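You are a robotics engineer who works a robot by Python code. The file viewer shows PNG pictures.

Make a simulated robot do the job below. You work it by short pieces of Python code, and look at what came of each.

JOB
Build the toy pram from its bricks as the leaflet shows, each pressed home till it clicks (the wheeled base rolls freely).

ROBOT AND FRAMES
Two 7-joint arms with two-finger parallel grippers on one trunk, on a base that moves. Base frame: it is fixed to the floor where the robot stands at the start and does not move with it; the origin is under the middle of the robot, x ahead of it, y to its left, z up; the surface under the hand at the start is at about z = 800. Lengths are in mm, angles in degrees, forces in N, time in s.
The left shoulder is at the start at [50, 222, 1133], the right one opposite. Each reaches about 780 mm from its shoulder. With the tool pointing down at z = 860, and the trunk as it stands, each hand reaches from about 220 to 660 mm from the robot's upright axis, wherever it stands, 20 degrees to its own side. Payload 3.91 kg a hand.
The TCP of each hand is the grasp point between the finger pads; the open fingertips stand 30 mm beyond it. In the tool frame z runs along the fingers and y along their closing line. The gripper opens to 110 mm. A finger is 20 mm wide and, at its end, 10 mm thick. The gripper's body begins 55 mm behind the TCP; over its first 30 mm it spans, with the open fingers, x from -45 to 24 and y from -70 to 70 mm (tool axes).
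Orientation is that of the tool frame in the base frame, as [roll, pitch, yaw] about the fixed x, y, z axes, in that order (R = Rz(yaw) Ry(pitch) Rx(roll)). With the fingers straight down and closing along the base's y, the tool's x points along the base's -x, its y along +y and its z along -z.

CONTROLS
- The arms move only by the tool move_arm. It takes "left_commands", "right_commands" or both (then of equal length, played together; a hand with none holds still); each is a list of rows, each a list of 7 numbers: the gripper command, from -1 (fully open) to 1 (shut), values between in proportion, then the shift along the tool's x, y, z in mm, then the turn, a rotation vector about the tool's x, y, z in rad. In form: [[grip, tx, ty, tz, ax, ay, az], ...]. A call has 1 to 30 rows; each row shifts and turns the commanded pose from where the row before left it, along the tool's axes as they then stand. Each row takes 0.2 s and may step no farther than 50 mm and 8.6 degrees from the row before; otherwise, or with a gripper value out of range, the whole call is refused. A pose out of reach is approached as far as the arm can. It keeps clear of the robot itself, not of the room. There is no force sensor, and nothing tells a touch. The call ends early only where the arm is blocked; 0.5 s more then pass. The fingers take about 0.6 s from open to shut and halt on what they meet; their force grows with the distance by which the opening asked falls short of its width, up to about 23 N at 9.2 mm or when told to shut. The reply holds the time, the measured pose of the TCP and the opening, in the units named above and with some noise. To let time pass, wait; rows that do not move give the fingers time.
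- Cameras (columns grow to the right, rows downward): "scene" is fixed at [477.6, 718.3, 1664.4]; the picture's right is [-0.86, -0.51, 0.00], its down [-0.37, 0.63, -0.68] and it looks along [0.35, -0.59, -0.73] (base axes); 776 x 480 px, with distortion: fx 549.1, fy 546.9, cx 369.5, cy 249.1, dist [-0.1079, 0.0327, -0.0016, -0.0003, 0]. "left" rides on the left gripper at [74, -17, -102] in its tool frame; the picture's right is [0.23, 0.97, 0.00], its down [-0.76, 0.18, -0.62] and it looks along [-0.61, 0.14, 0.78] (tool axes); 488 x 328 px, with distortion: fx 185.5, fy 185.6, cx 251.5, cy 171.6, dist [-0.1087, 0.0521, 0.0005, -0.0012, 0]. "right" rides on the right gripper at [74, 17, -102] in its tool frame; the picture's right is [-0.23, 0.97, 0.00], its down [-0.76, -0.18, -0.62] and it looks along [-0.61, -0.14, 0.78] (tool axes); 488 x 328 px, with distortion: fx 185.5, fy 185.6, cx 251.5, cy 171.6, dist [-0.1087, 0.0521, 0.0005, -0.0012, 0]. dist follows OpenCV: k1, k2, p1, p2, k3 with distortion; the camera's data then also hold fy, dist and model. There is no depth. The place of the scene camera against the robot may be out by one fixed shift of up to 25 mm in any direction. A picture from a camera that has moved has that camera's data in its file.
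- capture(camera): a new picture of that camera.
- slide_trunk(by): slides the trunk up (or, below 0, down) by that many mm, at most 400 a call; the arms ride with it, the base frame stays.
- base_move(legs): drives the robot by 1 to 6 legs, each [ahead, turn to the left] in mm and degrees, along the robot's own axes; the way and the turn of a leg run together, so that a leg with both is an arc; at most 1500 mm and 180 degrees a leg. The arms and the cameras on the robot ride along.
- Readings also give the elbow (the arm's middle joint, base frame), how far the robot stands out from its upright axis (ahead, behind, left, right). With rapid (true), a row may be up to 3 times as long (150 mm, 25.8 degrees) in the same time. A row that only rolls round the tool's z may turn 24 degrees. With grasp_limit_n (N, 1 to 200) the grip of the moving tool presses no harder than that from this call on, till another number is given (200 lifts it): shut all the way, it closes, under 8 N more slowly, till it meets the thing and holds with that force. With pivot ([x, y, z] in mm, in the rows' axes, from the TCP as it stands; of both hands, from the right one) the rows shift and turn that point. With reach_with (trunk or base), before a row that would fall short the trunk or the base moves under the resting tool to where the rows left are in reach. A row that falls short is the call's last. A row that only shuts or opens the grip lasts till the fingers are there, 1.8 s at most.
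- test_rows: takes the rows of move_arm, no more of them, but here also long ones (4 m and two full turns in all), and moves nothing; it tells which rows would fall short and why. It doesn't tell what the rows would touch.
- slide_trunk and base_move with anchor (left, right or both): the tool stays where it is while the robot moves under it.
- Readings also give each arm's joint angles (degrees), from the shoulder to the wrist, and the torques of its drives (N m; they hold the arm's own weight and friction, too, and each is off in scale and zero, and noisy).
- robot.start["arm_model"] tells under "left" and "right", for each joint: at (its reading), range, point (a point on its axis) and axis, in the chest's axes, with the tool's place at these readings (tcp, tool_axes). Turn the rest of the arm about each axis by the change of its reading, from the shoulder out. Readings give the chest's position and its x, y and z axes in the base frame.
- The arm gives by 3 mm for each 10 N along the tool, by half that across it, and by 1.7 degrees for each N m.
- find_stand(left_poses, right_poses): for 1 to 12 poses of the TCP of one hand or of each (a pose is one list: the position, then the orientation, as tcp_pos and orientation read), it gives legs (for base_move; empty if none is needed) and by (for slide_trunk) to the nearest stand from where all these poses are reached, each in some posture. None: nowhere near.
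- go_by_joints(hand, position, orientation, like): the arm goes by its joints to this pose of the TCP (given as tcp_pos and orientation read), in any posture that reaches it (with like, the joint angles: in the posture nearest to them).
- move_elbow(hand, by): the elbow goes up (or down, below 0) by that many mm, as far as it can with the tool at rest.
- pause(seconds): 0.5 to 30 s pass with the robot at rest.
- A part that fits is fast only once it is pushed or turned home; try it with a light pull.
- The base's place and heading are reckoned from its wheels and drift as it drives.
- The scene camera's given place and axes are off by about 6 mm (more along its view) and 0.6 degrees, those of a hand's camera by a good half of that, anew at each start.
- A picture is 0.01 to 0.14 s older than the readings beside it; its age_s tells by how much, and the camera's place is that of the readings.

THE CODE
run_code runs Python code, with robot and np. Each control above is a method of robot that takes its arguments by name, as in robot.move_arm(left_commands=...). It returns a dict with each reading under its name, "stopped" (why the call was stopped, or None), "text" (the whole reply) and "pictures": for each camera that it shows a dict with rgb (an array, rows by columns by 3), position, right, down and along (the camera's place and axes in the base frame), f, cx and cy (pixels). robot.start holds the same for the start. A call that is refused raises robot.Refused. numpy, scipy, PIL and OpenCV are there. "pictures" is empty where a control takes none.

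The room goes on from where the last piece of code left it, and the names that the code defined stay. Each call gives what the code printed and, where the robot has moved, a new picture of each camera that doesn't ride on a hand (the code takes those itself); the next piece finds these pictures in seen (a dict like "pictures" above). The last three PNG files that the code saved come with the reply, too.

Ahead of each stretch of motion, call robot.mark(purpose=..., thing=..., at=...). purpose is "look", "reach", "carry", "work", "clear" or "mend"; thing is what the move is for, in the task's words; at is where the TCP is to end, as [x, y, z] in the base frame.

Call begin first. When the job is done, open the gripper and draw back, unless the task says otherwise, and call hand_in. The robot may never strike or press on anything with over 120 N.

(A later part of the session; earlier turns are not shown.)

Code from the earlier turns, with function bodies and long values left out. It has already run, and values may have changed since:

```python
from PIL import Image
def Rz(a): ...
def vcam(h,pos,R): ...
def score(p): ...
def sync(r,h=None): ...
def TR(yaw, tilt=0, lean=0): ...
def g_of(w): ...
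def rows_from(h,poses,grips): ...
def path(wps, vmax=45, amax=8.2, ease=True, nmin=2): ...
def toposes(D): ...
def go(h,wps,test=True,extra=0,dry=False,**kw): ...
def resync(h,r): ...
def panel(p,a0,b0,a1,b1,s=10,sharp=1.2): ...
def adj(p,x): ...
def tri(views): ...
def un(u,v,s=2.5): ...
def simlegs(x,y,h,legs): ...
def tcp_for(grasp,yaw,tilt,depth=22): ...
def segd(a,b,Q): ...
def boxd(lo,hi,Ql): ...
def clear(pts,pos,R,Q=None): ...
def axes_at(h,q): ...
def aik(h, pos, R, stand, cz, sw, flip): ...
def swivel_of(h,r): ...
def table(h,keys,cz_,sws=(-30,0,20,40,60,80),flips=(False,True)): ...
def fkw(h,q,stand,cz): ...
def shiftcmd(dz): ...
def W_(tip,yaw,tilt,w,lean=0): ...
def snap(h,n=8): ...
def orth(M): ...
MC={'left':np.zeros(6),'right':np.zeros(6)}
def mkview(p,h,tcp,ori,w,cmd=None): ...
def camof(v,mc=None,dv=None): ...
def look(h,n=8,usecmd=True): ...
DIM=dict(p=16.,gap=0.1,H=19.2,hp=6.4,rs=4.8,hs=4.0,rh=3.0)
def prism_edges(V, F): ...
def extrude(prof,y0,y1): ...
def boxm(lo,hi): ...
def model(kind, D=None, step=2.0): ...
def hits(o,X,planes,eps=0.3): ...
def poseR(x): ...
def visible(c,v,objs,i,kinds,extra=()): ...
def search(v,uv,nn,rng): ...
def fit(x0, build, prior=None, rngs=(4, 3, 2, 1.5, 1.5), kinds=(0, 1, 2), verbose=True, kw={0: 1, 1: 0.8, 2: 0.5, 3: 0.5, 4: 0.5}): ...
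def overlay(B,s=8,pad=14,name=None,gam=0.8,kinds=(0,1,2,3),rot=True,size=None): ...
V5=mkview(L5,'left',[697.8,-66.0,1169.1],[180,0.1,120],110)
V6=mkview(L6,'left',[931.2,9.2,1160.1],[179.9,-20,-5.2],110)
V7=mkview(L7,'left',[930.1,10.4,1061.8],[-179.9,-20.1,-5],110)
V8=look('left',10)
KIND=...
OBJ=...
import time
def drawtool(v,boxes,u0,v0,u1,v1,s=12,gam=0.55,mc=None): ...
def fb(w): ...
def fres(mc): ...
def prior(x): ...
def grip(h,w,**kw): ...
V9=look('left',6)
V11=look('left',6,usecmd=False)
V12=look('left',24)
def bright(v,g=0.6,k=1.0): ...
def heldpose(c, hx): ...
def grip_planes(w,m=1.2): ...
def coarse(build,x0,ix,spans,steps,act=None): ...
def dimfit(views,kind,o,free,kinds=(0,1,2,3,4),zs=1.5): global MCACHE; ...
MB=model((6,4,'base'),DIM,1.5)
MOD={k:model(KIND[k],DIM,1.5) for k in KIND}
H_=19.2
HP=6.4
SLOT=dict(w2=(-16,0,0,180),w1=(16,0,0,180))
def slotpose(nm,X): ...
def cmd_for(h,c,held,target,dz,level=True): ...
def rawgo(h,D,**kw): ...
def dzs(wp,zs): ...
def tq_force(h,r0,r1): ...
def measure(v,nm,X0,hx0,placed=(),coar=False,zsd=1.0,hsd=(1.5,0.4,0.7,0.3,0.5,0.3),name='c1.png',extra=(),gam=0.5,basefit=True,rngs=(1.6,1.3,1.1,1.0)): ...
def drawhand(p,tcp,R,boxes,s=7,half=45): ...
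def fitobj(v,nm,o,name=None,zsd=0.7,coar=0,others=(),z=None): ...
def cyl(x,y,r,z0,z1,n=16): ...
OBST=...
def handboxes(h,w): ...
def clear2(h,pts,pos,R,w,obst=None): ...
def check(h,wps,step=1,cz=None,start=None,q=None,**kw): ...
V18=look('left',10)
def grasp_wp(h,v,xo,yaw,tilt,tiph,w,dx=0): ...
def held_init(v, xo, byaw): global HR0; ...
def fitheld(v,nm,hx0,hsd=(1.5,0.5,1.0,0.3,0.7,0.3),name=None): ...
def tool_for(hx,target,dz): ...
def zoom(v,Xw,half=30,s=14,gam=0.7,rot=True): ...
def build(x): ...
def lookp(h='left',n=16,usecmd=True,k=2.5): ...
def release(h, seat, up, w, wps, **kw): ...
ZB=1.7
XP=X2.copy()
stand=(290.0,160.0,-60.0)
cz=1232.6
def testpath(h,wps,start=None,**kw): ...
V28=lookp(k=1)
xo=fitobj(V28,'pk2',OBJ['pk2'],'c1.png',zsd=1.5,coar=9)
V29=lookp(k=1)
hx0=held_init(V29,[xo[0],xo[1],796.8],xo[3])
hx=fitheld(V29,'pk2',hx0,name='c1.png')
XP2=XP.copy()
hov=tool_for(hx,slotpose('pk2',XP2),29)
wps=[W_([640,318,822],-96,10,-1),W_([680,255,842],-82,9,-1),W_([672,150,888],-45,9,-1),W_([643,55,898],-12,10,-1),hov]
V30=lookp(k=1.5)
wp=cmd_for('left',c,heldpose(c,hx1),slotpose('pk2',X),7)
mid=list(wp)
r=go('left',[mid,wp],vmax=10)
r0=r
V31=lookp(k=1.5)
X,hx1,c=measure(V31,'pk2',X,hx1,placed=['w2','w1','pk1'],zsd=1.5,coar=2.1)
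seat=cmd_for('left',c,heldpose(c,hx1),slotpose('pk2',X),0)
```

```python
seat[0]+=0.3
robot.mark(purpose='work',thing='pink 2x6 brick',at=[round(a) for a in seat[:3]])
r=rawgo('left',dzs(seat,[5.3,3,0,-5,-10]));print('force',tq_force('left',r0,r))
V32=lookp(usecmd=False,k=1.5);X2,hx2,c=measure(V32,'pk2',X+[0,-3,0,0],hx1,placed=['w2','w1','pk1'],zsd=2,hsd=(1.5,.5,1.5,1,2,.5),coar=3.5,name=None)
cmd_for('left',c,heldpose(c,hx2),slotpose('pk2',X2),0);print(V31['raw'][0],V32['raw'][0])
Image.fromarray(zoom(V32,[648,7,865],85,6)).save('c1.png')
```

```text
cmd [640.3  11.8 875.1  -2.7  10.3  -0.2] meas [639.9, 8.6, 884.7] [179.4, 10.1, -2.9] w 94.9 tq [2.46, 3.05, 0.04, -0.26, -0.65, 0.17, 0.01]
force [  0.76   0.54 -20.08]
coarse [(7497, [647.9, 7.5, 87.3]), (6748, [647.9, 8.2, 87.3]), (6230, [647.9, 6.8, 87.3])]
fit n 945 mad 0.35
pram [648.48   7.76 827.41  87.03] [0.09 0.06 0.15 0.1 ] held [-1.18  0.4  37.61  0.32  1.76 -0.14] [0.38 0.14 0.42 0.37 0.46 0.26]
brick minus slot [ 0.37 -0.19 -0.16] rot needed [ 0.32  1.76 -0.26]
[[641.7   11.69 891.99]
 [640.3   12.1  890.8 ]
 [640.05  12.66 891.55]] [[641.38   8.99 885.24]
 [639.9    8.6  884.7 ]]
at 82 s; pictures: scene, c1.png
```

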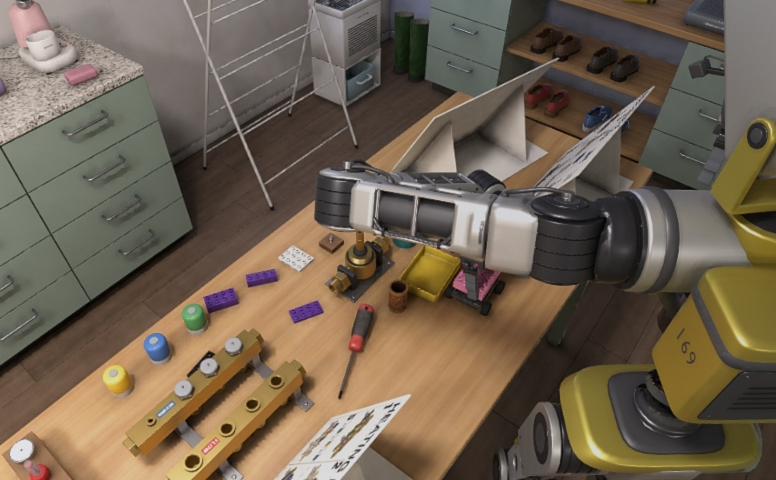

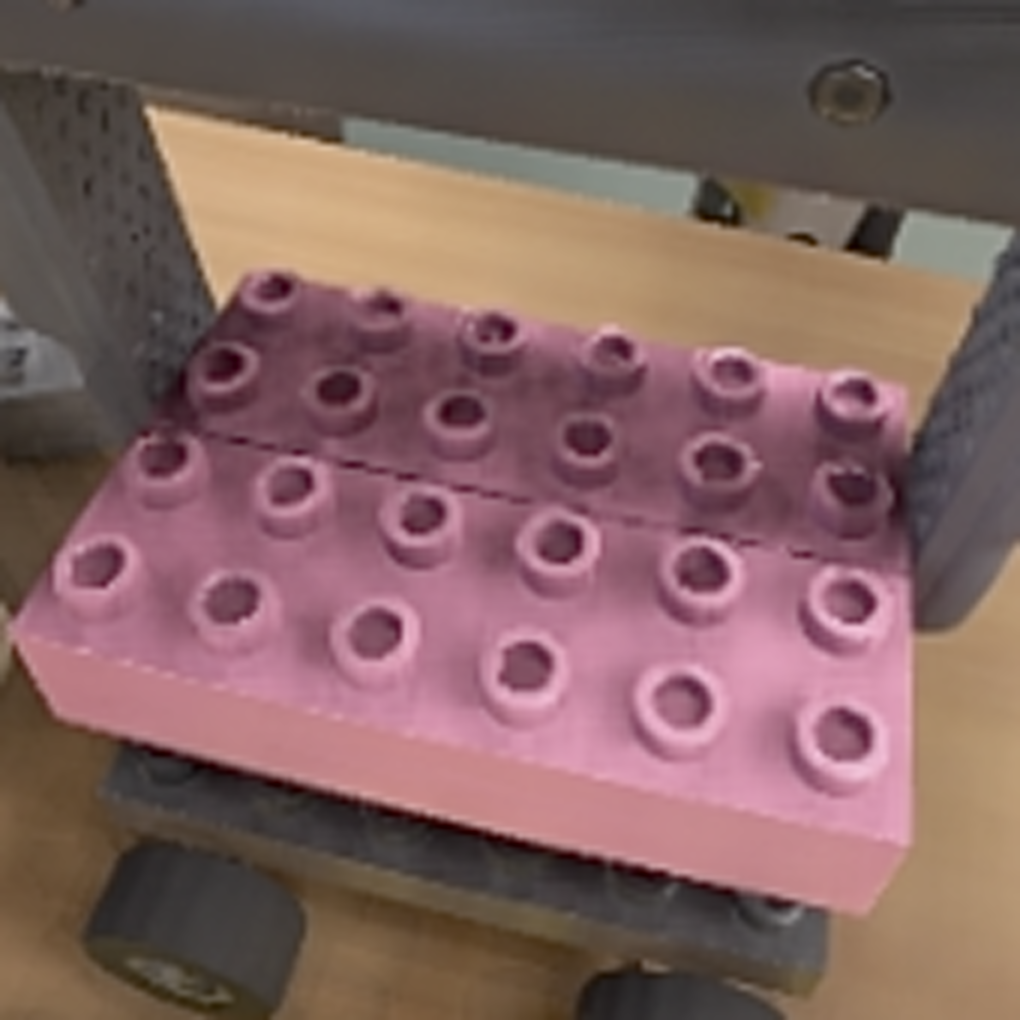

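```python
a=list(seat);a[2]+=0.2;a[1]-=1;b=list(a);b[0]+=0.6;b[1]+=13.5;b[2]-=0.2
wps=[W_([637,25,893],-4,9,110),W_([740,110,918],-35,3,100),W_([880,178,935],-70,0,90),W_([1005,135,880],-93,0,86),W_([1025.4,123.4,828],-96.2,0,86)]
bb=list(b);bb[6]=-1
q=check('left',wps,start=bb);check('left',[W_([1025.4,123.4,797.5],-96.2,0,80)],start=wps[-1],q=q)
robot.mark(purpose='clear',thing='pink 2x6 brick',at=[round(v) for v in wps[0][:3]])
r=rawgo('left',[a,b]);V33=lookp(k=1.5);XP,_,c=measure(V33,'pk2',X2+[0.6,15,0,0],hx2,placed=['w2','w1','pk1'],zsd=2,hsd=(1.5,.5,1.5,1,2,.5),coar=4.2,name=None)
```

```text
[641.  24. 907.  -3.  10.] [  69.   69.  -98.  126. -104.   68.  115.] e 0.0 elb [ 798.  266. 1188.] [('filter', 44), ('tray', 81)]
[653.  35. 933.  -9.   7.] [  73.   73.  -97.  130. -102.   73.  109.] e 0.0 elb [ 797.  283. 1200.] [('filter', 66), ('dirty', 90)]
[678.  58. 939. -17.   6.] [  73.   79.  -97.  131. -102.   74.   96.] e 0.0 elb [ 791.  313. 1211.] [('dirty', 66), ('filter', 91)]
[704.  81. 943. -24.   4.] [  74.   86.  -97.  131. -102.   74.   82.] e 0.0 elb [ 781.  343. 1220.] [('dirty', 55), ('tray', 93)]
[732. 103. 946. -32.   3.] [  74.   91.  -97.  129. -101.   74.   67.] e 0.0 elb [ 769.  369. 1228.] [('dirty', 56), ('tray', 94)]
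[760. 122. 951. -40.   2.] [  74.   96.  -96.  127. -100.   73.   52.] e 0.0 elb [ 757.  389. 1235.] [('dirty', 68), ('screw', 97)]
[789. 142. 956. -48.   1.] [ 75. 100. -95. 123. -98.  72.  36.] e 0.0 elb [ 745.  407. 1242.] [('dirty', 66), ('screw', 102)]
[820. 161. 961. -56.   1.] [ 75. 103. -95. 119. -96.  72.  20.] e 0.0 elb [ 736.  418. 1245.] [('dirty', 71), ('screw', 114)]
[853. 174. 964. -64.   0.] [ 75. 104. -94. 112. -94.  72.   5.] e 0.0 elb [ 734.  420. 1246.] [('dirty', 81), ('screw', 110)]
[889. 177. 965. -72.   0.] [ 76. 101. -94. 103. -91.  72. -10.] e 0.0 elb [ 742.  410. 1242.] [('dirty', 99), ('screw', 111)]
[929. 168. 955. -80.   0.] [ 76.  95. -94.  92. -89.  72. -23.] e 0.0 elb [ 760.  384. 1234.] [('screw', 114), ('dirty', 119)]
[967. 153. 939. -86.   0.] [ 75.  87. -95.  78. -87.  70. -36.] e 0.0 elb [ 778.  350. 1224.] [('screw', 125), ('dirty', 142)]
[1000.  138.  915.  -92.    0.] [ 72.  79. -95.  63. -83.  68. -48.] e 0.0 elb [ 792.  309. 1209.] [('screw', 141), ('heat', 161)]
[1020.  127.  879.  -95.    0.] [ 67.  70. -95.  49. -78.  65. -59.] e 0.0 elb [ 797.  269. 1185.] [('screw', 151), ('heat', 167)]
[1025.  123.  858.  -96.    0.] [ 64.  65. -94.  41. -76.  64. -63.] e 0.0 elb [ 796.  249. 1170.] [('screw', 152), ('bowl', 164)]
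[1025.  123.  843.  -96.    0.] [ 62.  63. -94.  37. -74.  63. -65.] e 0.0 elb [ 794.  240. 1160.] [('screw', 151), ('bowl', 160)]
[1025.  123.  828.  -96.    0.] [ 60.  60. -93.  33. -72.  62. -68.] e 0.0 elb [ 791.  230. 1149.] [('screw', 152), ('bowl', 156)]
cmd [640.9  24.3 885.1  -2.7  10.3  -0.2] meas [640.2, 22.2, 884.1] [179.9, 10.1, -2.8] w 94.8 tq [7.84, 2.66, 4.81, 2.54, 0.19, 0.08, 0.02]
coarse [(7598, [648.4, 22.8, 87.0]), (6473, [648.4, 22.1, 87.0]), (6285, [649.1, 22.8, 87.0])]
fit n 962 mad 0.34
pram [648.41  22.57 827.13  87.23] [0.08 0.06 0.14 0.1 ] held [-1.03  0.26 37.47  0.46  2.04 -0.14] [0.41 0.17 0.49 0.42 0.44 0.28]
at 83 s; pictures: scene
```

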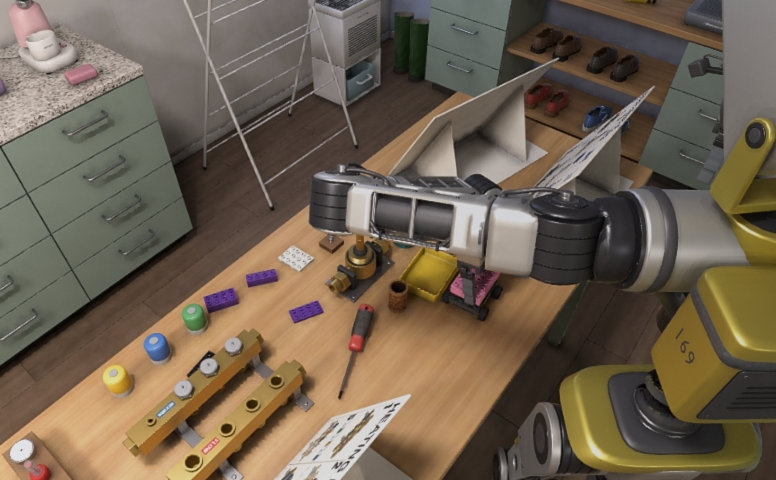

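```python
OBST['tap']=np.r_[cyl(882,83,33,797,880),cyl(882,83,8,880,930),cyl(876,40,28,797,865),cyl(888,126,28,797,865),cyl(872,15,18,797,850),cyl(892,150,18,797,850)]
OBST['block']=cyl(983,43,25,797,830)
wps=[W_([636.5,24,893],-3.5,9,110),W_([740,115,920],-35,3,100),W_([880,180,940],-70,0,90),W_([1005,135,882],-93,0,86),W_([1025.4,123.4,826],-96.2,0,86)]
q=check('left',wps,start=bb,step=2)
robot.mark(purpose='reach',thing='white 3x4 plate',at=[1025,123,828])
r=grip('left',110);r=go('left',wps);print(r['left_tcp_pos'],r['left_orientation'],r['left_grip_width'])
V34=lookp(k=1);xo=fitobj(V34,'plate',OBJ['plate'],'c1.png',zsd=2,coar=4);print(V34['raw'][0])
```

```text
[641.  24. 907.  -3.  10.] [  69.   69.  -98.  127. -104.   68.  116.] e 0.0 elb [ 801.  264. 1187.] [('filter', 43), ('tray', 82)]
[679.  61. 941. -16.   6.] [  73.   80.  -97.  132. -102.   74.   96.] e 0.0 elb [ 793.  315. 1211.] [('dirty', 67), ('filter', 94)]
[732. 107. 948. -32.   3.] [  73.   93.  -96.  130. -101.   74.   67.] e 0.0 elb [ 769.  374. 1230.] [('dirty', 59), ('tray', 96)]
[790. 146. 960. -48.   1.] [ 74. 102. -95. 124. -98.  73.  35.] e 0.0 elb [ 744.  411. 1244.] [('dirty', 70), ('tap', 78)]
[854. 177. 969. -64.   0.] [ 75. 105. -93. 113. -93.  72.   4.] e 0.0 elb [ 734.  423. 1248.] [('tap', 82), ('dirty', 86)]
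[932. 168. 959. -80.   0.] [ 76.  95. -93.  92. -89.  72. -24.] e 0.0 elb [ 762.  385. 1235.] [('tap', 58), ('screw', 119)]
[1002.  137.  916.  -92.    0.] [ 72.  79. -95.  64. -83.  69. -49.] e 0.0 elb [ 794.  309. 1209.] [('tap', 39), ('block', 85)]
[1025.  123.  856.  -96.    0.] [ 64.  66. -94.  42. -76.  63. -62.] e 0.0 elb [ 799.  252. 1171.] [('tap', 50), ('block', 50)]
[1026.8, 122.3, 855.0] [180.0, 0.0, -96.4] 86.0
coarse [(4219, [1024.5, 124.3, -96.2]), (3795, [1023.5, 124.3, -96.2]), (3708, [1024.5, 124.3, -98.2])]
fit n 366 mad 0.2
plate [1024.12  124.14  796.03  -96.17] [0.08 0.15 0.33 0.19]
[[1027.56  122.84  856.67]
 [1026.8   122.3   855.  ]
 [1025.4   123.4   856.  ]]
at 87 s; pictures: scene, c1.png
```

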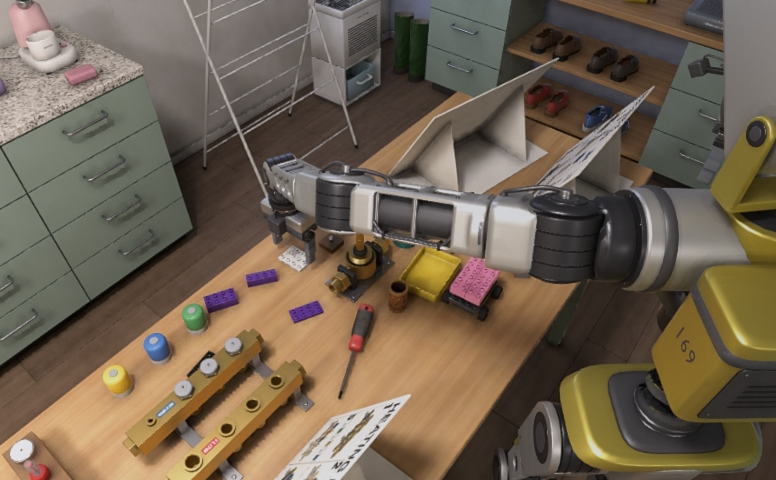

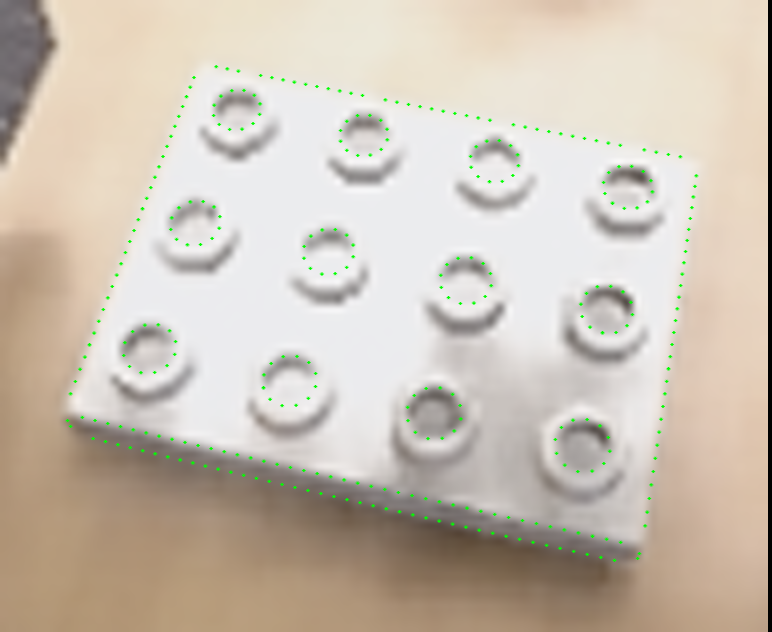

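```python
SLOT.update(plate=(8,0,ZB+2*H_,180),grey=(48,0,ZB+2*H_,180),purple=(-32,0,ZB+2*H_,180),black=(56,0,ZB+3*H_,180),slope=(-32,0,ZB+3*H_,180),pplate=(-16,0,ZB+4*H_,180))
wp=grasp_wp('left',V34,xo,xo[3],0,1.0,80);print(np.round(wp,2))
mid=list(wp);mid[2]+=10
r=go('left',[mid,wp],vmax=16);ra=r;print(r['left_tcp_pos'],r['left_joint torques']);r=grip('left',-1);print(r['left_tcp_pos'],r['left_orientation'],r['left_grip_width'])
V35=lookp(k=1);hx0=held_init(V35,[xo[0],xo[1],796],xo[3]);hx=fitheld(V35,'plate',hx0,name='c1.png',hsd=(1.5,.5,2,.3,.7,.3))
XP=np.array([651,22.6,827.6,87.0])
hov=tool_for(hx,slotpose('plate',XP),16);print(np.round(hov,1))
wps=[W_([1022,126,830],-96,0,-1),W_([990,150,895],-96,0,-1),W_([870,175,925],-95,0,-1),W_([740,90,905],-94,0,-1),hov]
check('left',wps);testpath('left',wps)
```

```text
[1022.93  124.69  827.14  -96.07    0.      0.     -0.45]
[1025.1, 123.4, 830.3] [7.31, 4.8, 1.55, -0.77, 0.16, 0.39, 0.02]
[1023.6, 123.9, 829.8] [-180.0, 0.0, -96.0] 62.8
fit n 388 mad 0.2
held [-0.86  0.45 34.01 -0.    0.07  0.06] [0.21 0.11 0.34 0.26 0.36 0.17] from [-0.3   0.3  32.91  0.    0.    0.  ]
[651.8  29.7 917.7 -92.9   0.1   0.    1. ]
[1023.  125.  848.  -96.    0.] [ 63.  65. -95.  42. -75.  62. -63.] e 0.0 elb [ 797.  250. 1168.] [('block', 52), ('tap', 57)]
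[1015.  133.  889.  -96.    0.] [ 68.  73. -94.  54. -80.  66. -57.] e 0.0 elb [ 797.  283. 1193.] [('block', 64), ('tap', 70)]
[994. 148. 922. -96.   0.] [ 71.  82. -93.  68. -84.  69. -51.] e 0.0 elb [ 788.  323. 1213.] [('tap', 60), ('block', 95)]
[958. 161. 940. -96.   0.] [ 72.  90. -92.  82. -87.  70. -44.] e 0.0 elb [ 774.  360. 1227.] [('tap', 51), ('block', 113)]
[918. 170. 950. -95.   0.] [ 72.  97. -92.  95. -90.  70. -38.] e 0.0 elb [ 758.  389. 1238.] [('tap', 56), ('screw', 119)]
[877. 175. 955. -95.   0.] [ 71. 102. -92. 106. -92.  69. -31.] e 0.0 elb [ 743.  409. 1247.] [('tap', 61), ('dirty', 105)]
[836. 166. 953. -95.   0.] [ 71. 103. -93. 115. -95.  69. -22.] e 0.0 elb [ 738.  415. 1250.] [('tap', 59), ('dirty', 77)]
[802. 142. 947. -95.   0.] [ 70. 100. -93. 121. -99.  69. -12.] e 0.0 elb [ 747.  404. 1245.] [('tap', 55), ('dirty', 58)]
[771. 114. 941. -94.   0.] [  70.   95.  -94.  125. -103.   70.   -2.] e 0.0 elb [ 761.  383. 1236.] [('dirty', 51), ('tap', 65)]
[738.  89. 935. -94.   0.] [  69.   89.  -94.  128. -106.   71.    8.] e 0.0 elb [ 775.  357. 1224.] [('dirty', 45), ('tray', 83)]
[703.  65. 928. -94.   0.] [  69.   82.  -95.  131. -110.   73.   18.] e 0.0 elb [ 788.  325. 1211.] [('dirty', 53), ('tray', 76)]
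[669.  42. 921. -93.   0.] [  68.   74.  -95.  132. -113.   75.   28.] e 0.0 elb [ 796.  287. 1194.] [('tray', 71), ('dirty', 84)]
[652.  30. 918. -93.   0.] [  67.   69.  -95.  132. -114.   76.   33.] e 0.0 elb [ 798.  266. 1185.] [('tray', 73), ('valve', 101)]
13 every row is in reach
at 89 s; pictures: scene, c1.png
```

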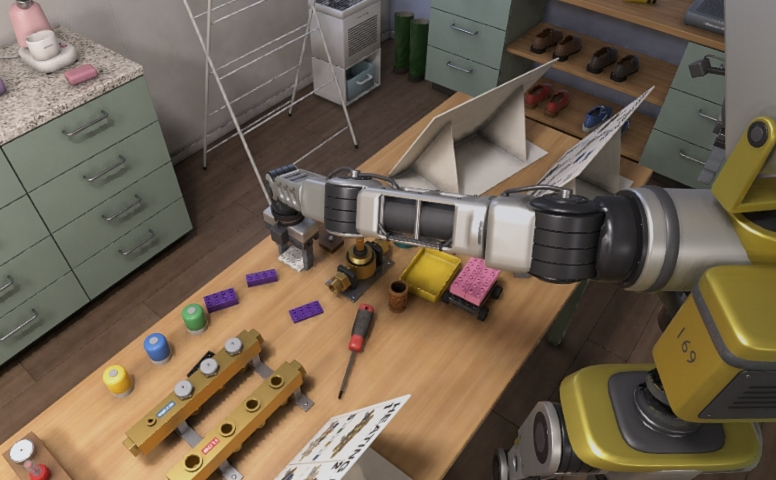

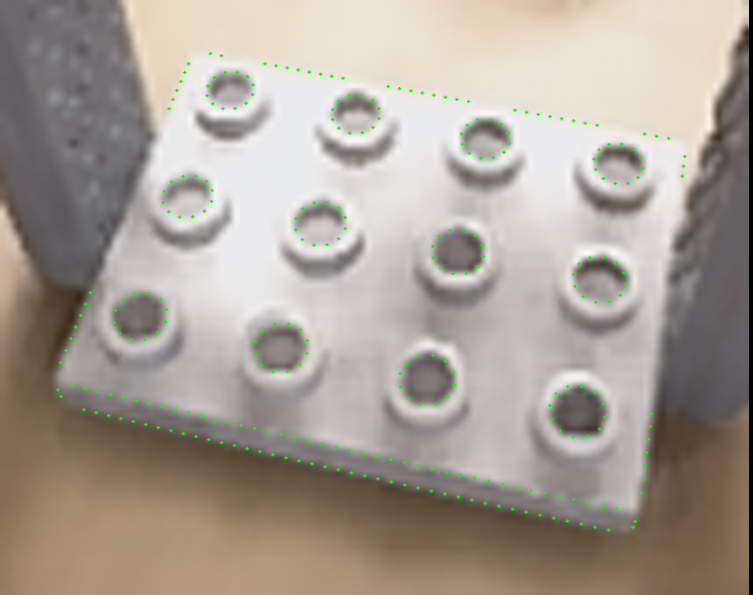

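```python
print(V35['raw'][0]);print(r['left_joint torques'])
def fb2(w,z): return [([-10,w/2,10],[10,w/2+10,z]),([-10,-w/2-10,10],[10,-w/2,z])]
Image.fromarray(np.vstack([drawtool(V35,fb2(63.5,z),175,100,325,175,10,gam=0.6) for z in [30,34]])).save('c1.png')
```

```text
[[1025.02  123.    829.79]
 [1023.6   123.9   829.8 ]
 [1022.93  124.69  827.14]]
[7.37, 5.84, 2.7, -1.53, -0.11, -0.13, -0.11]
at 89 s; pictures: c1.png
```

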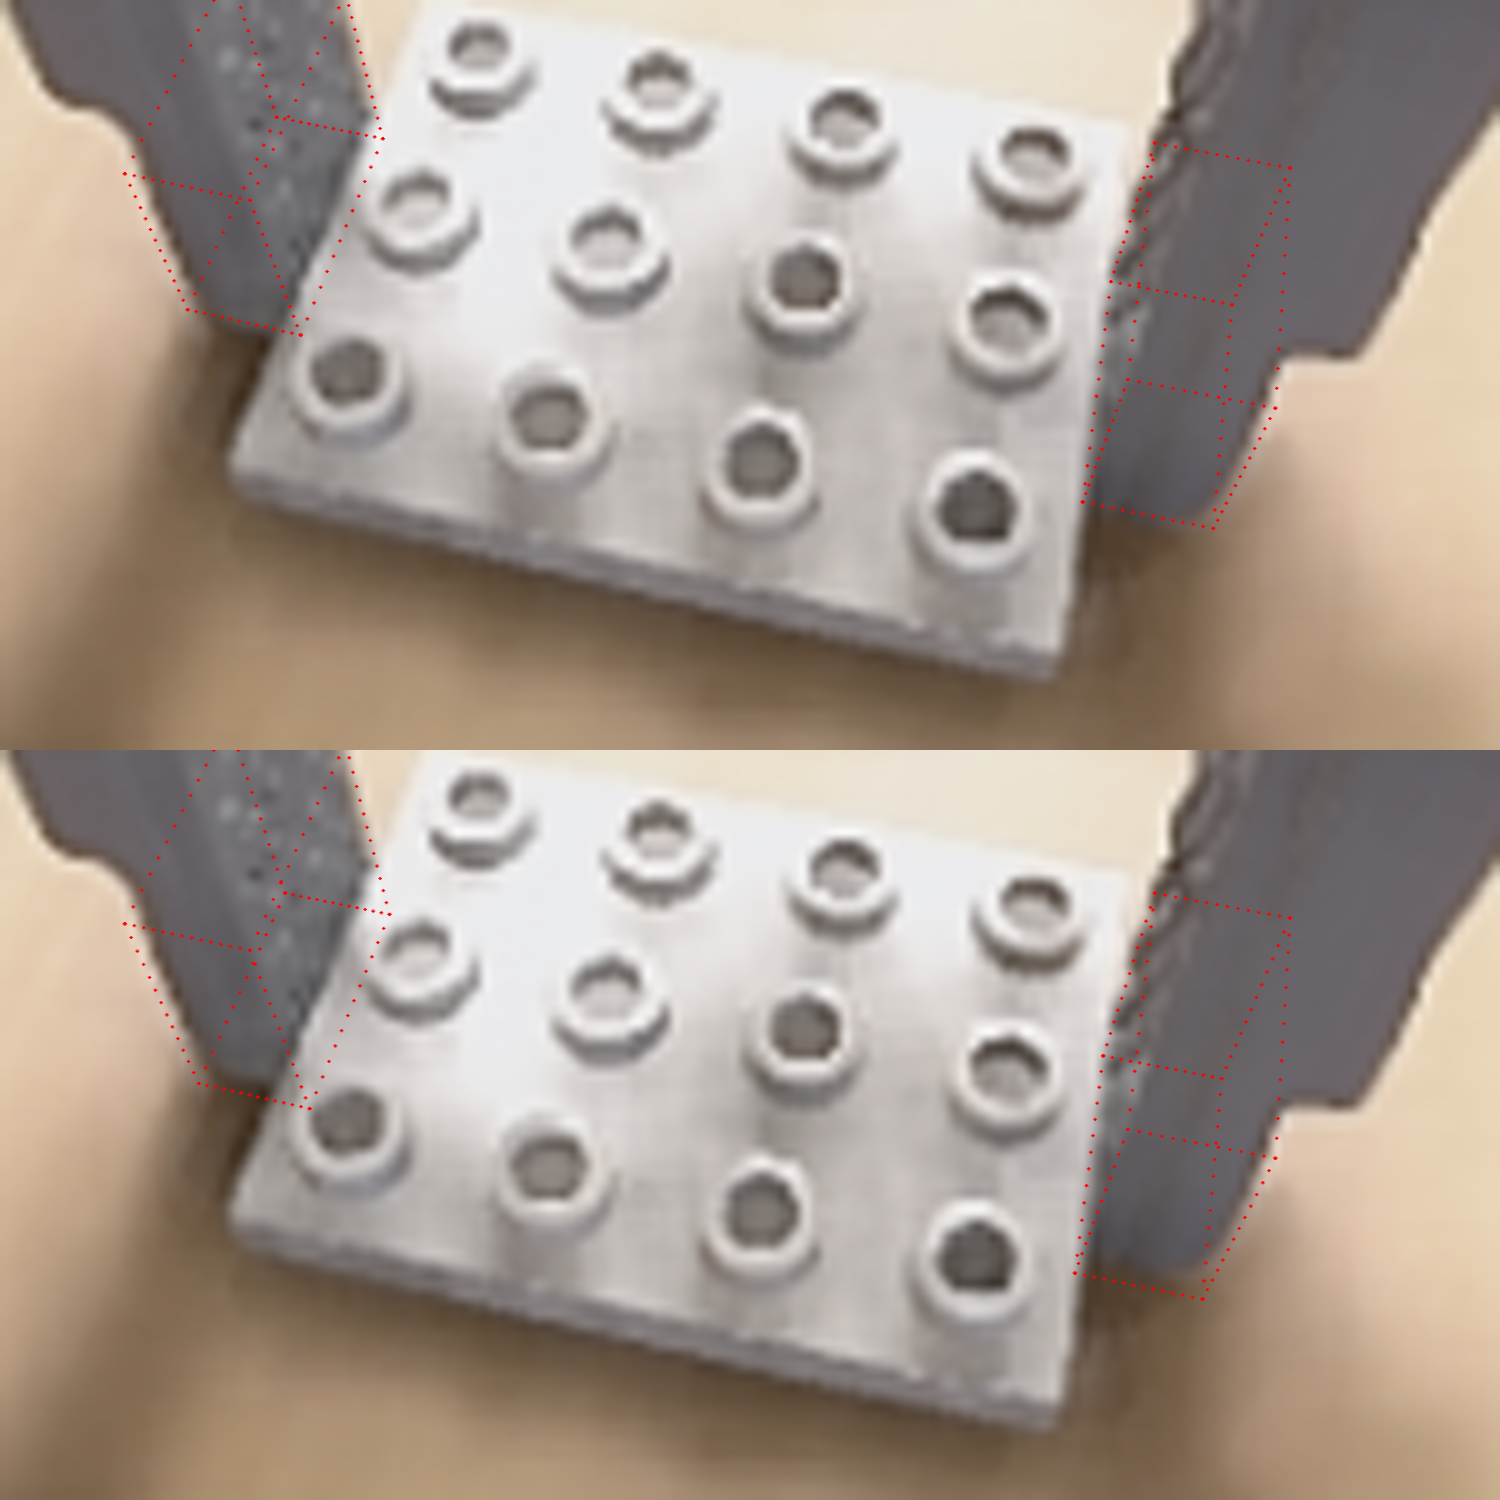

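```python
names=['w2','w1','plate','slope','purple','pplate','black','grey']
VS=[V5,V6,V7,V8,V9,V11,V12,V18,V30,V31,V34,V35]
use={0:['w1','plate','slope','pplate','grey'],1:names[:7],2:names[:6],3:['w2','w1','plate'],4:['w2','plate'],5:['w1','plate'],6:['grey'],7:['w1','plate','slope'],8:['grey'],9:['grey'],10:['plate','slope'],11:['plate']}
MC3={k:dict(model(KIND[k],DIM,3),kinds=(0,1,2,4)) for k in names}
VS=[dict(v,lin=v['rgbf']*1.2) for v in VS]
# use only measured poses plus the command when not in contact
VS[-1]['tcp']=V35['raw'][0][:2].mean(0)
def build(x):
    zt=x[0];mc=x[1:7];ob=x[7:7+3*len(names)].reshape(-1,3);dv=x[7+3*len(names):].reshape(-1,6)
    o={n:(MC3[n],np.array([a[0],a[1],zt]),Rz(a[2])) for n,a in zip(names,ob)}
    return [(v,camof(v,mc,d),[o[n] for n in use[i]],range(len(use[i])),()) for i,(v,d) in enumerate(zip(VS,dv))]
def fres2(mc):
    e=fres(mc).reshape(-1,2);return np.r_[e.mean(0)/0.5]
def prior(x):
    dv=x[7+3*len(names):].reshape(-1,6)
    return np.r_[x[1:4]/3.5,x[4:7]/0.35,(dv/[.8,.8,.8,.12,.12,.12]).ravel(),fres2(x[1:7])]
x0=np.r_[796.3,MC['left'],np.array([OBJ[n] for n in names],float).ravel(),np.zeros(6*len(VS))]
t0=time.time();x,sd=fit(x0,build,prior,rngs=(2.5,1.5));print(time.time()-t0)
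print('zt',x[0],sd[0],'mc',x[1:7],sd[1:7]);print(dict(zip(names,x[7:31].reshape(-1,3).round(1).tolist())));print(x[31:].reshape(-1,6)[:,:3]);print(fres(x[1:7]))
```

```text
fit n 6430 mad 0.31
20.148556232452393
zt 797.3435754549038 1.0056931634379882 mc [ 0.03 -2.04 -2.26  0.14  0.14 -0.19] [0.48 0.38 0.93 0.08 0.09 0.1 ]
{'w2': [1037.6, -116.4, -8.9], 'w1': [963.7, -80.9, 33.2], 'plate': [1024.2, 123.9, -95.9], 'slope': [1053.6, 207.3, -41.8], 'purple': [1082.7, 302.3, -34.9], 'pplate': [917.8, 227.1, -33.3], 'black': [1012.8, 436.8, 3.2], 'grey': [588.1, -99.7, 27.1]}
[[ 0.26  0.37  0.35]
 [-0.84 -0.41  1.  ]
 [-0.15 -0.62  0.41]
 [-0.24  0.24 -1.38]
 [-0.27  0.24 -0.85]
 [-0.01 -0.15  0.42]
 [-0.28  0.11  0.44]
 [ 0.21 -0.03  0.49]
 [ 0.37 -0.1   0.11]
 [ 0.67 -0.16 -0.33]
 [-0.01  0.39 -0.53]
 [ 0.28  0.12 -0.12]]
[-1.44 -0.1  -0.76 -0.3   0.61 -0.43 -1.23 -0.55 -0.49  0.4   0.67 -0.95]
at 89 s; pictures: none, as the robot has not moved
```

```python
MC['left']=x[1:7].copy();ZT=797.4;OBJ.update(dict(zip(names,x[7:31].reshape(-1,3).tolist())))
hx=fitheld(V35,'plate',hx+[0.7,0,-1.7,0,0,0],hsd=(1.5,.5,2,.3,.4,.3))
XP=np.array([651,22.6,829.2,87.0])
hov=tool_for(hx,slotpose('plate',XP),15);print(np.round(hov,1));wps[-1]=hov
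robot.mark(purpose='carry',thing='white 3x4 plate',at=[652,30,901])
r=go('left',wps);r0=r;print(r['left_tcp_pos'],r['left_orientation'],r['left_grip_width'])
PL=['w2','w1','pk1','pk2']
V36=lookp(k=1.5);X,hx1,c=measure(V36,'plate',XP,hx,placed=PL,zsd=1.5,coar=6,basefit=False)
wp=cmd_for('left',c,heldpose(c,hx1),slotpose('plate',X),6.5);print(np.round(wp,2))
```

```text
fit n 388 mad 0.21
held [-0.2   0.42 32.21  0.06  0.02 -0.12] [0.19 0.1  0.33 0.26 0.29 0.17] from [-0.16  0.45 32.31 -0.    0.07  0.06]
[651.9  30.3 916.5 -93.1   0.   -0.1   1. ]
[651.8, 29.7, 915.9] [-179.7, 0.0, -93.2] 62.8
coarse [(4374, [650.6, 23.6, 87.0]), (4086, [649.9, 23.6, 88.5]), (3955, [649.2, 23.6, 88.5])]
fit n 768 mad 0.26
pram [650.13  23.77 828.67  87.59] [0.13 0.08 0.35 0.19] held [-0.28  0.4  32.41  0.13  0.13 -0.24] [0.2  0.1  0.32 0.25 0.33 0.17]
brick minus slot [ 0.96 -1.53 15.46] rot needed [0.11 0.3  0.52]
[651.07  31.82 907.55 -92.61   0.12  -0.37   1.  ]
at 92 s; pictures: scene, c1.png
```

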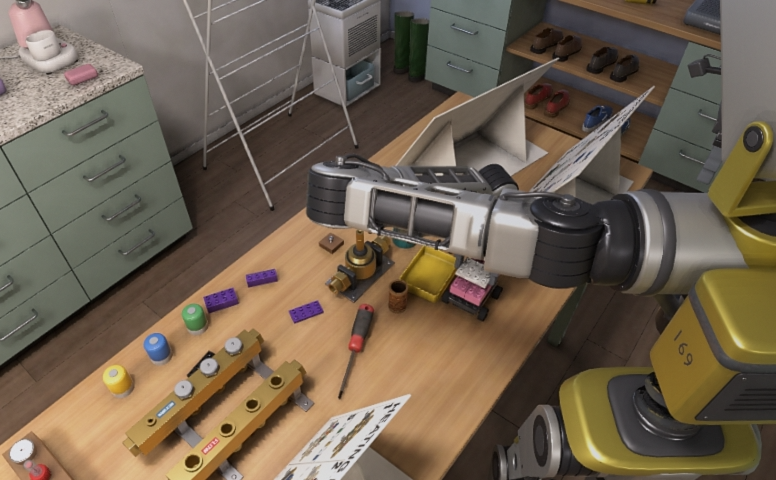

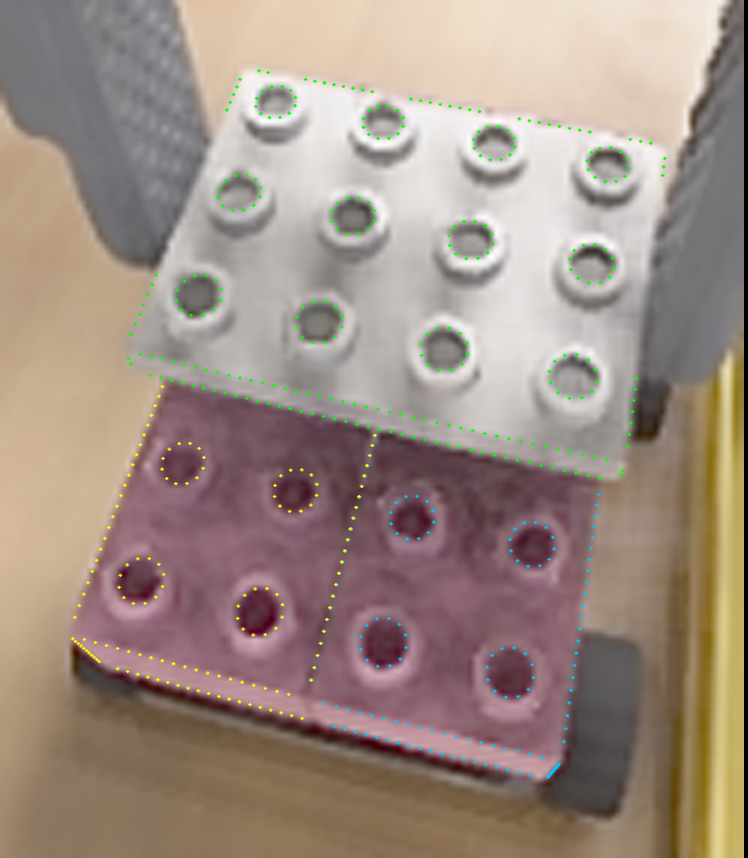

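```python
wp[5]=-0.25
r=go('left',[wp],vmax=6);r0=r;print(r['left_tcp_pos'],r['left_orientation'])
V37=lookp(k=1.5);X,hx1,c=measure(V37,'plate',X,hx1,placed=PL,zsd=1.0,coar=2.1,basefit=False,name=None)
seat=cmd_for('left',c,heldpose(c,hx1),slotpose('plate',X),0,level=False);print(np.round(seat,2))
err=heldpose(c,hx1)[0]-slotpose('plate',X)[0]
if np.abs(err[:2]).max()<1.3 and 4.5<err[2]<9:
    robot.mark(purpose='work',thing='white 3x4 plate',at=[round(a) for a in seat[:3]])
    r=rawgo('left',dzs(seat,[5.3,3,0,-5,-10]));print('force',tq_force('left',r0,r))
    V38=lookp(usecmd=False,k=1.5);X2,hx2,c=measure(V38,'plate',X+[0,-3,0,0],hx1,placed=PL,zsd=2,hsd=(1.5,.5,2.5,1,2,.5),coar=3.5,basefit=False)
    cmd_for('left',c,heldpose(c,hx2),slotpose('plate',X2),0);print(V37['raw'][0],V38['raw'][0])
```

```text
[649.7, 31.2, 905.9] [179.9, 0.6, -92.6]
coarse [(5579, [650.1, 23.8, 87.6]), (5219, [649.4, 23.8, 87.6]), (4488, [650.8, 23.8, 87.6])]
fit n 848 mad 0.28
pram [649.92  24.   828.27  87.77] [0.1  0.08 0.24 0.14] held [-0.27  0.39 32.43  0.13  0.14 -0.22] [0.19 0.1  0.31 0.25 0.31 0.17]
brick minus slot [ 0.09 -0.16  6.37] rot needed [-0.25  0.02  0.15]
[650.98  31.98 901.18 -92.46   0.12  -0.25   1.  ]
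cmd [651.   32.  891.2 -92.5   0.1  -0.2] meas [650.5, 28.3, 901.2] [-179.9, -0.3, -92.5] w 63.0 tq [0.82, 2.49, -0.05, -0.34, -0.06, 0.01, -0.09]
force [  1.11   1.52 -22.18]
coarse [(5839, [649.9, 20.3, 87.8]), (5792, [650.6, 20.3, 87.8]), (5171, [650.6, 21.0, 87.8])]
fit n 885 mad 0.29
pram [650.26  20.46 828.79  87.92] [0.08 0.07 0.22 0.12] held [-0.18  0.5  29.98 -0.09  0.24 -0.25] [0.23 0.11 0.37 0.45 0.41 0.22]
brick minus slot [0.14 0.13 2.95] rot needed [0.55 0.04 0.18]
[[651.49  30.98 908.08]
 [649.7   31.2  905.9 ]
 [651.07  31.82 907.55]] [[651.73  28.8  902.43]
 [650.5   28.3  901.2 ]]
at 94 s; pictures: scene, c1.png
```

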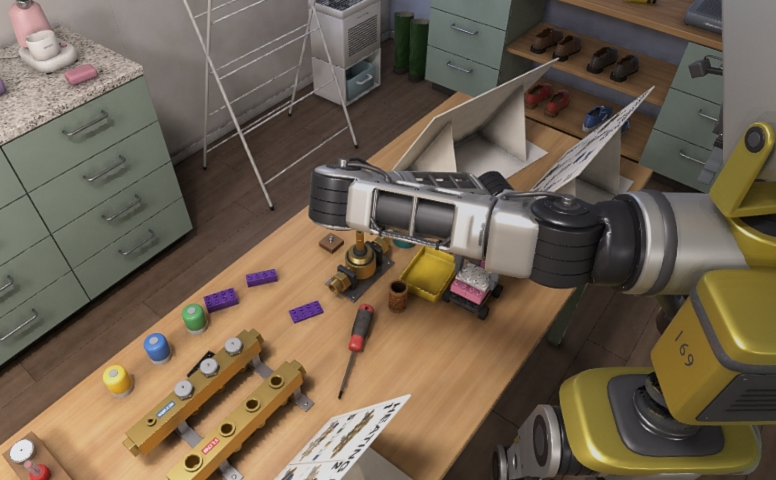

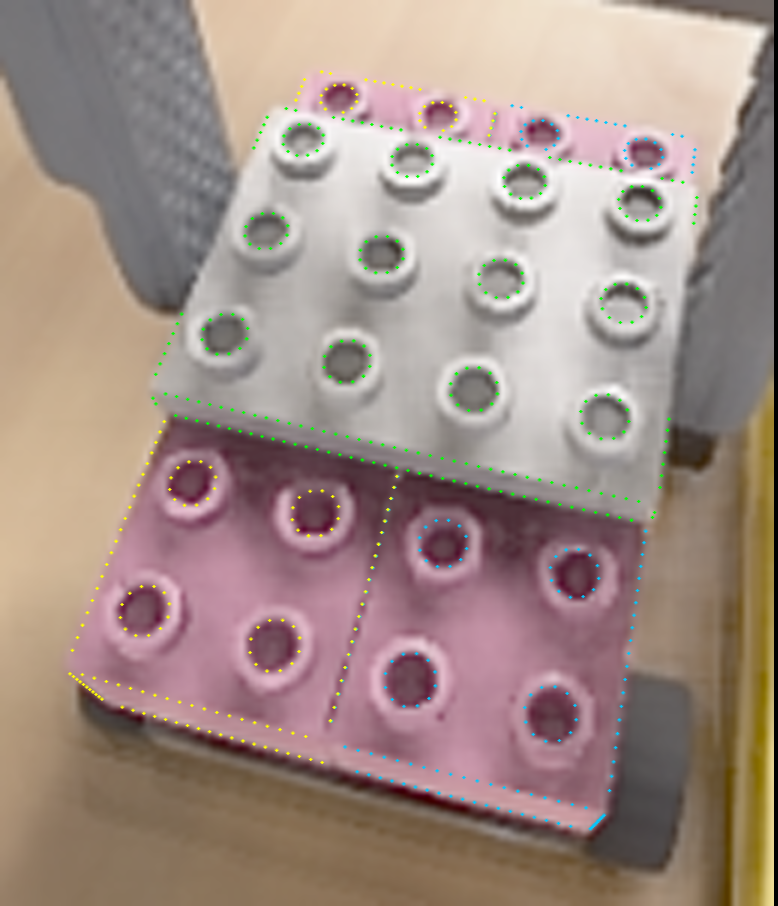

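```python
TIP=32.3
base_=list(seat);base_[1]-=1.0;base_[5]=0;base_[4]=0
def row(wp,z,w): 
    a=list(wp);a[2]=z;a[6]=g_of(w) if w>=0 else 1.;return a
zc=X2[2]+SLOT['plate'][2]+HP+3.9+TIP;print('TCP z when seated',zc)
robot.mark(purpose='work',thing='white 3x4 plate',at=[651,30,round(zc)])
D=[row(base_,901.3,-1),row(base_,901.3,72),row(base_,912,72),row(base_,zc+8,66)]
r=rawgo('left',D)
V39=lookp(k=1.5)
def build(x):
    t,R=slotpose('plate',x);return [(V39,camof(V39),[(MOD[p],)+slotpose(p,x) for p in PL]+[(MOD['plate'],t+[0,0,x[4]],R)],[2,3,4],())]
x0=coarse(build,np.r_[X2,3],[0,1],[2,4],[1,1]);x,sd=fit(x0,build,None,rngs=(1.6,1.2,1));print(x,sd)
overlay(build(x),size=900,name='c1.png',kinds=(0,1,2,4),gam=0.6);print(camof(V39)['tcp'])
```

```text
TCP z when seated 911.4880766843215
cmd [651.   31.  919.5 -92.5   0.    0. ] meas [651.5, 29.8, 920.3] [-179.8, 0.0, -92.5] w 65.8 tq [6.98, 1.71, 4.49, 1.78, 0.06, 0.08, 0.0]
coarse [(13149, [650.3, 22.5]), (11108, [651.3, 22.5]), (10150, [650.3, 21.5])]
fit n 945 mad 0.26
[650.51  22.42 828.03  87.84   3.07] [0.05 0.07 0.24 0.09 0.24]
[651.45  30.49 920.13]
at 96 s; pictures: scene, c1.png
```

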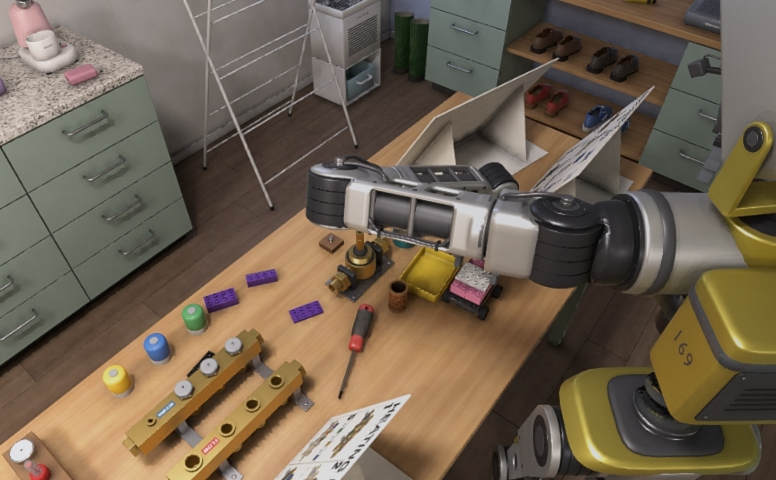

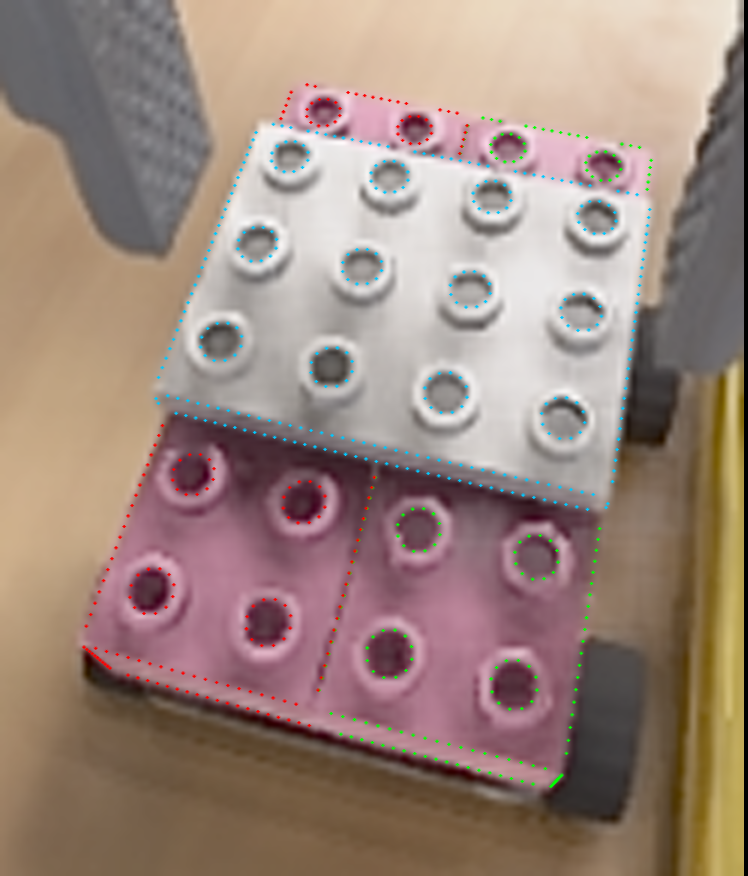

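```python
base_[0]-=0.6
r=grip('left',-1);r0=r
r=rawgo('left',[row(base_,z,-1) for z in [914.5,909,902,895]]);print('force',tq_force('left',r0,r))
def gapfit(v,X0,nm,placed,act,g0=0,name='c1.png',extra=(),span=(2,6),zsd=None):
    def build(x):
        t,R=slotpose(nm,x);return [(v,camof(v),[(MOD[p],)+slotpose(p,x) for p in placed]+[(MOD[nm],t+[0,0,x[4]],R)],[placed.index(a) for a in act]+[len(placed)],extra)]
    x0=coarse(build,np.r_[X0,g0],[0,1,4],[span[0],span[1],1.5],[1,1,1.5]);x,sd=fit(x0,build,(lambda x:np.r_[(x[2]-X0[2])/zsd]) if zsd else None,rngs=(1.6,1.2,1));print('pram',x[:4],'gap',x[4].round(2),sd)
    if name: overlay(build(x),size=900,name=name,kinds=(0,1,2,4),gam=0.6)
    return x
V40=lookp(k=1.5,usecmd=False);x=gapfit(V40,x[:4]+[0,-5,0,0],'plate',PL,['pk1','pk2'],1.5);print(V40['raw'][0])
```

```text
cmd [650.4  31.  895.  -92.5   0.    0. ] meas [649.5, 25.9, 911.8] [-179.4, -0.9, -92.5] w 0.0 tq [-3.14, 1.25, -4.42, -0.95, 0.41, -0.13, -0.04]
force [ -1.77   2.09 -37.49]
coarse [(9018, [650.5, 17.4, 0.0]), (8699, [650.5, 17.4, 1.5]), (8652, [649.5, 17.4, 0.0])]
fit n 708 mad 0.28
pram [650.14  17.05 828.48  87.76] gap 0.4 [0.05 0.07 0.29 0.1  0.3 ]
[[650.56  25.75 911.88]
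 [649.5   25.9  911.8 ]]
at 98 s; pictures: scene, c1.png
```

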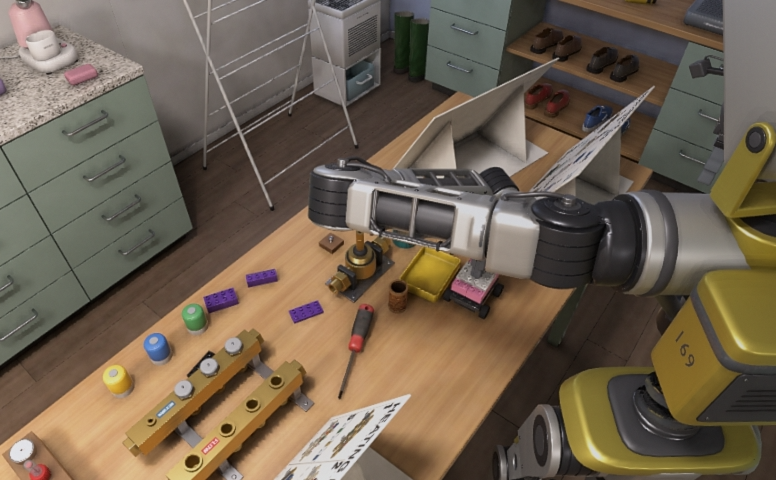

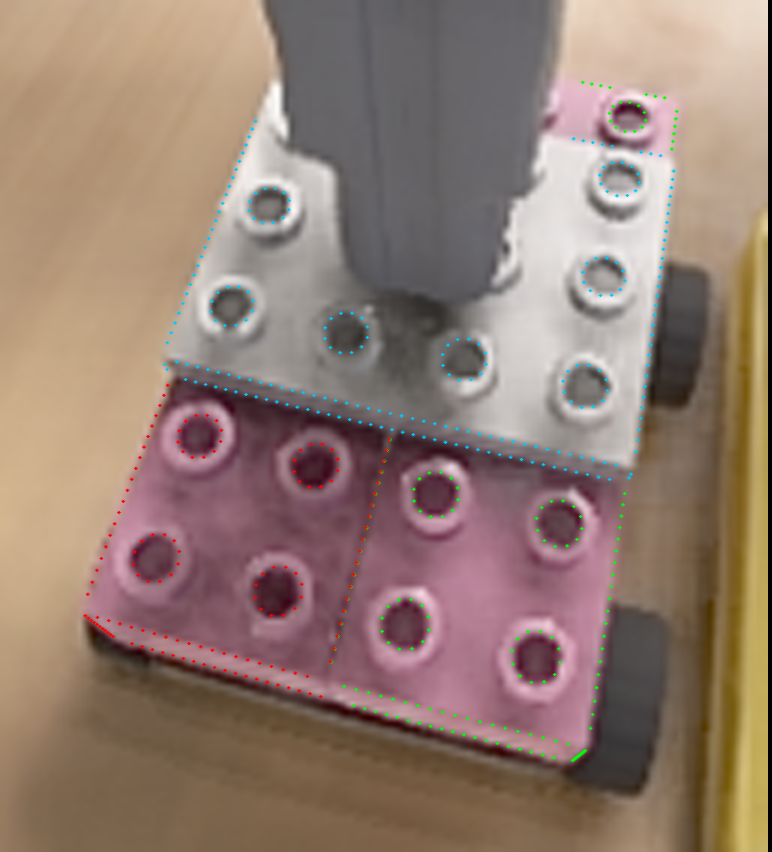

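```python
XP=np.array([650.3,21.5,828.4,87.8])
def pramcloud(X,placed):
    out=[]
    for p in placed:
        t,R=slotpose(p,X);m=MOD[p];out.append(m['X'][::3]@R.T+t)
    out.append(MB['X'][::3]@Rz(X[3]).T+X[:3]-[0,0,10])
    for a in [-33,33]:
        for b in [-41,41]: out.append(np.array([[a+14*np.cos(t),b+s,-17+14*np.sin(t)] for t in np.linspace(0,6.28,10) for s in [-6,6]])@Rz(X[3]).T+X[:3])
    return np.vstack(out)
PL=['w2','w1','pk1','pk2','plate'];OBST['PRAM']=pramcloud(XP,PL)
for yaw in [27,117,-153,-63]:
  for tilt in [-30,-22,-15,-8,0,8,15,22,30]:
    s=''
    worst=99
    for z in [807,835]:
        d=W_([588.1,-99.7,z],yaw,tilt,48);o=aik('left',d[:3],TR(*d[3:6]),stand,cz,15,False)
        c_=clear2('left',o[2],np.array(d[:3]),TR(*d[3:6]),48);worst=min(worst,c_[0][1]);s+=f' m{o[0]:.0f} {o[1][4:].round()} {c_}'
    if worst>5: print(yaw,tilt,s)
```

```text
117 8  m27 [-122.   60.  -94.] [('valve', 8), ('filter', 11)] m28 [-119.   62.  -94.] [('valve', 9), ('filter', 11)]
117 15  m25 [-135.   61.  -85.] [('filter', 14), ('PRAM', 16)] m26 [-131.   63.  -86.] [('filter', 13), ('valve', 29)]
117 22  m17 [-147.   63.  -76.] [('PRAM', 9), ('filter', 15)] m20 [-144.   65.  -77.] [('filter', 14), ('PRAM', 33)]
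-63 -22  m17 [-147.   63.  104.] [('valve', 9), ('PRAM', 9)] m20 [-144.   65.  103.] [('filter', 14), ('valve', 18)]
at 98 s; pictures: none, as the robot has not moved
```

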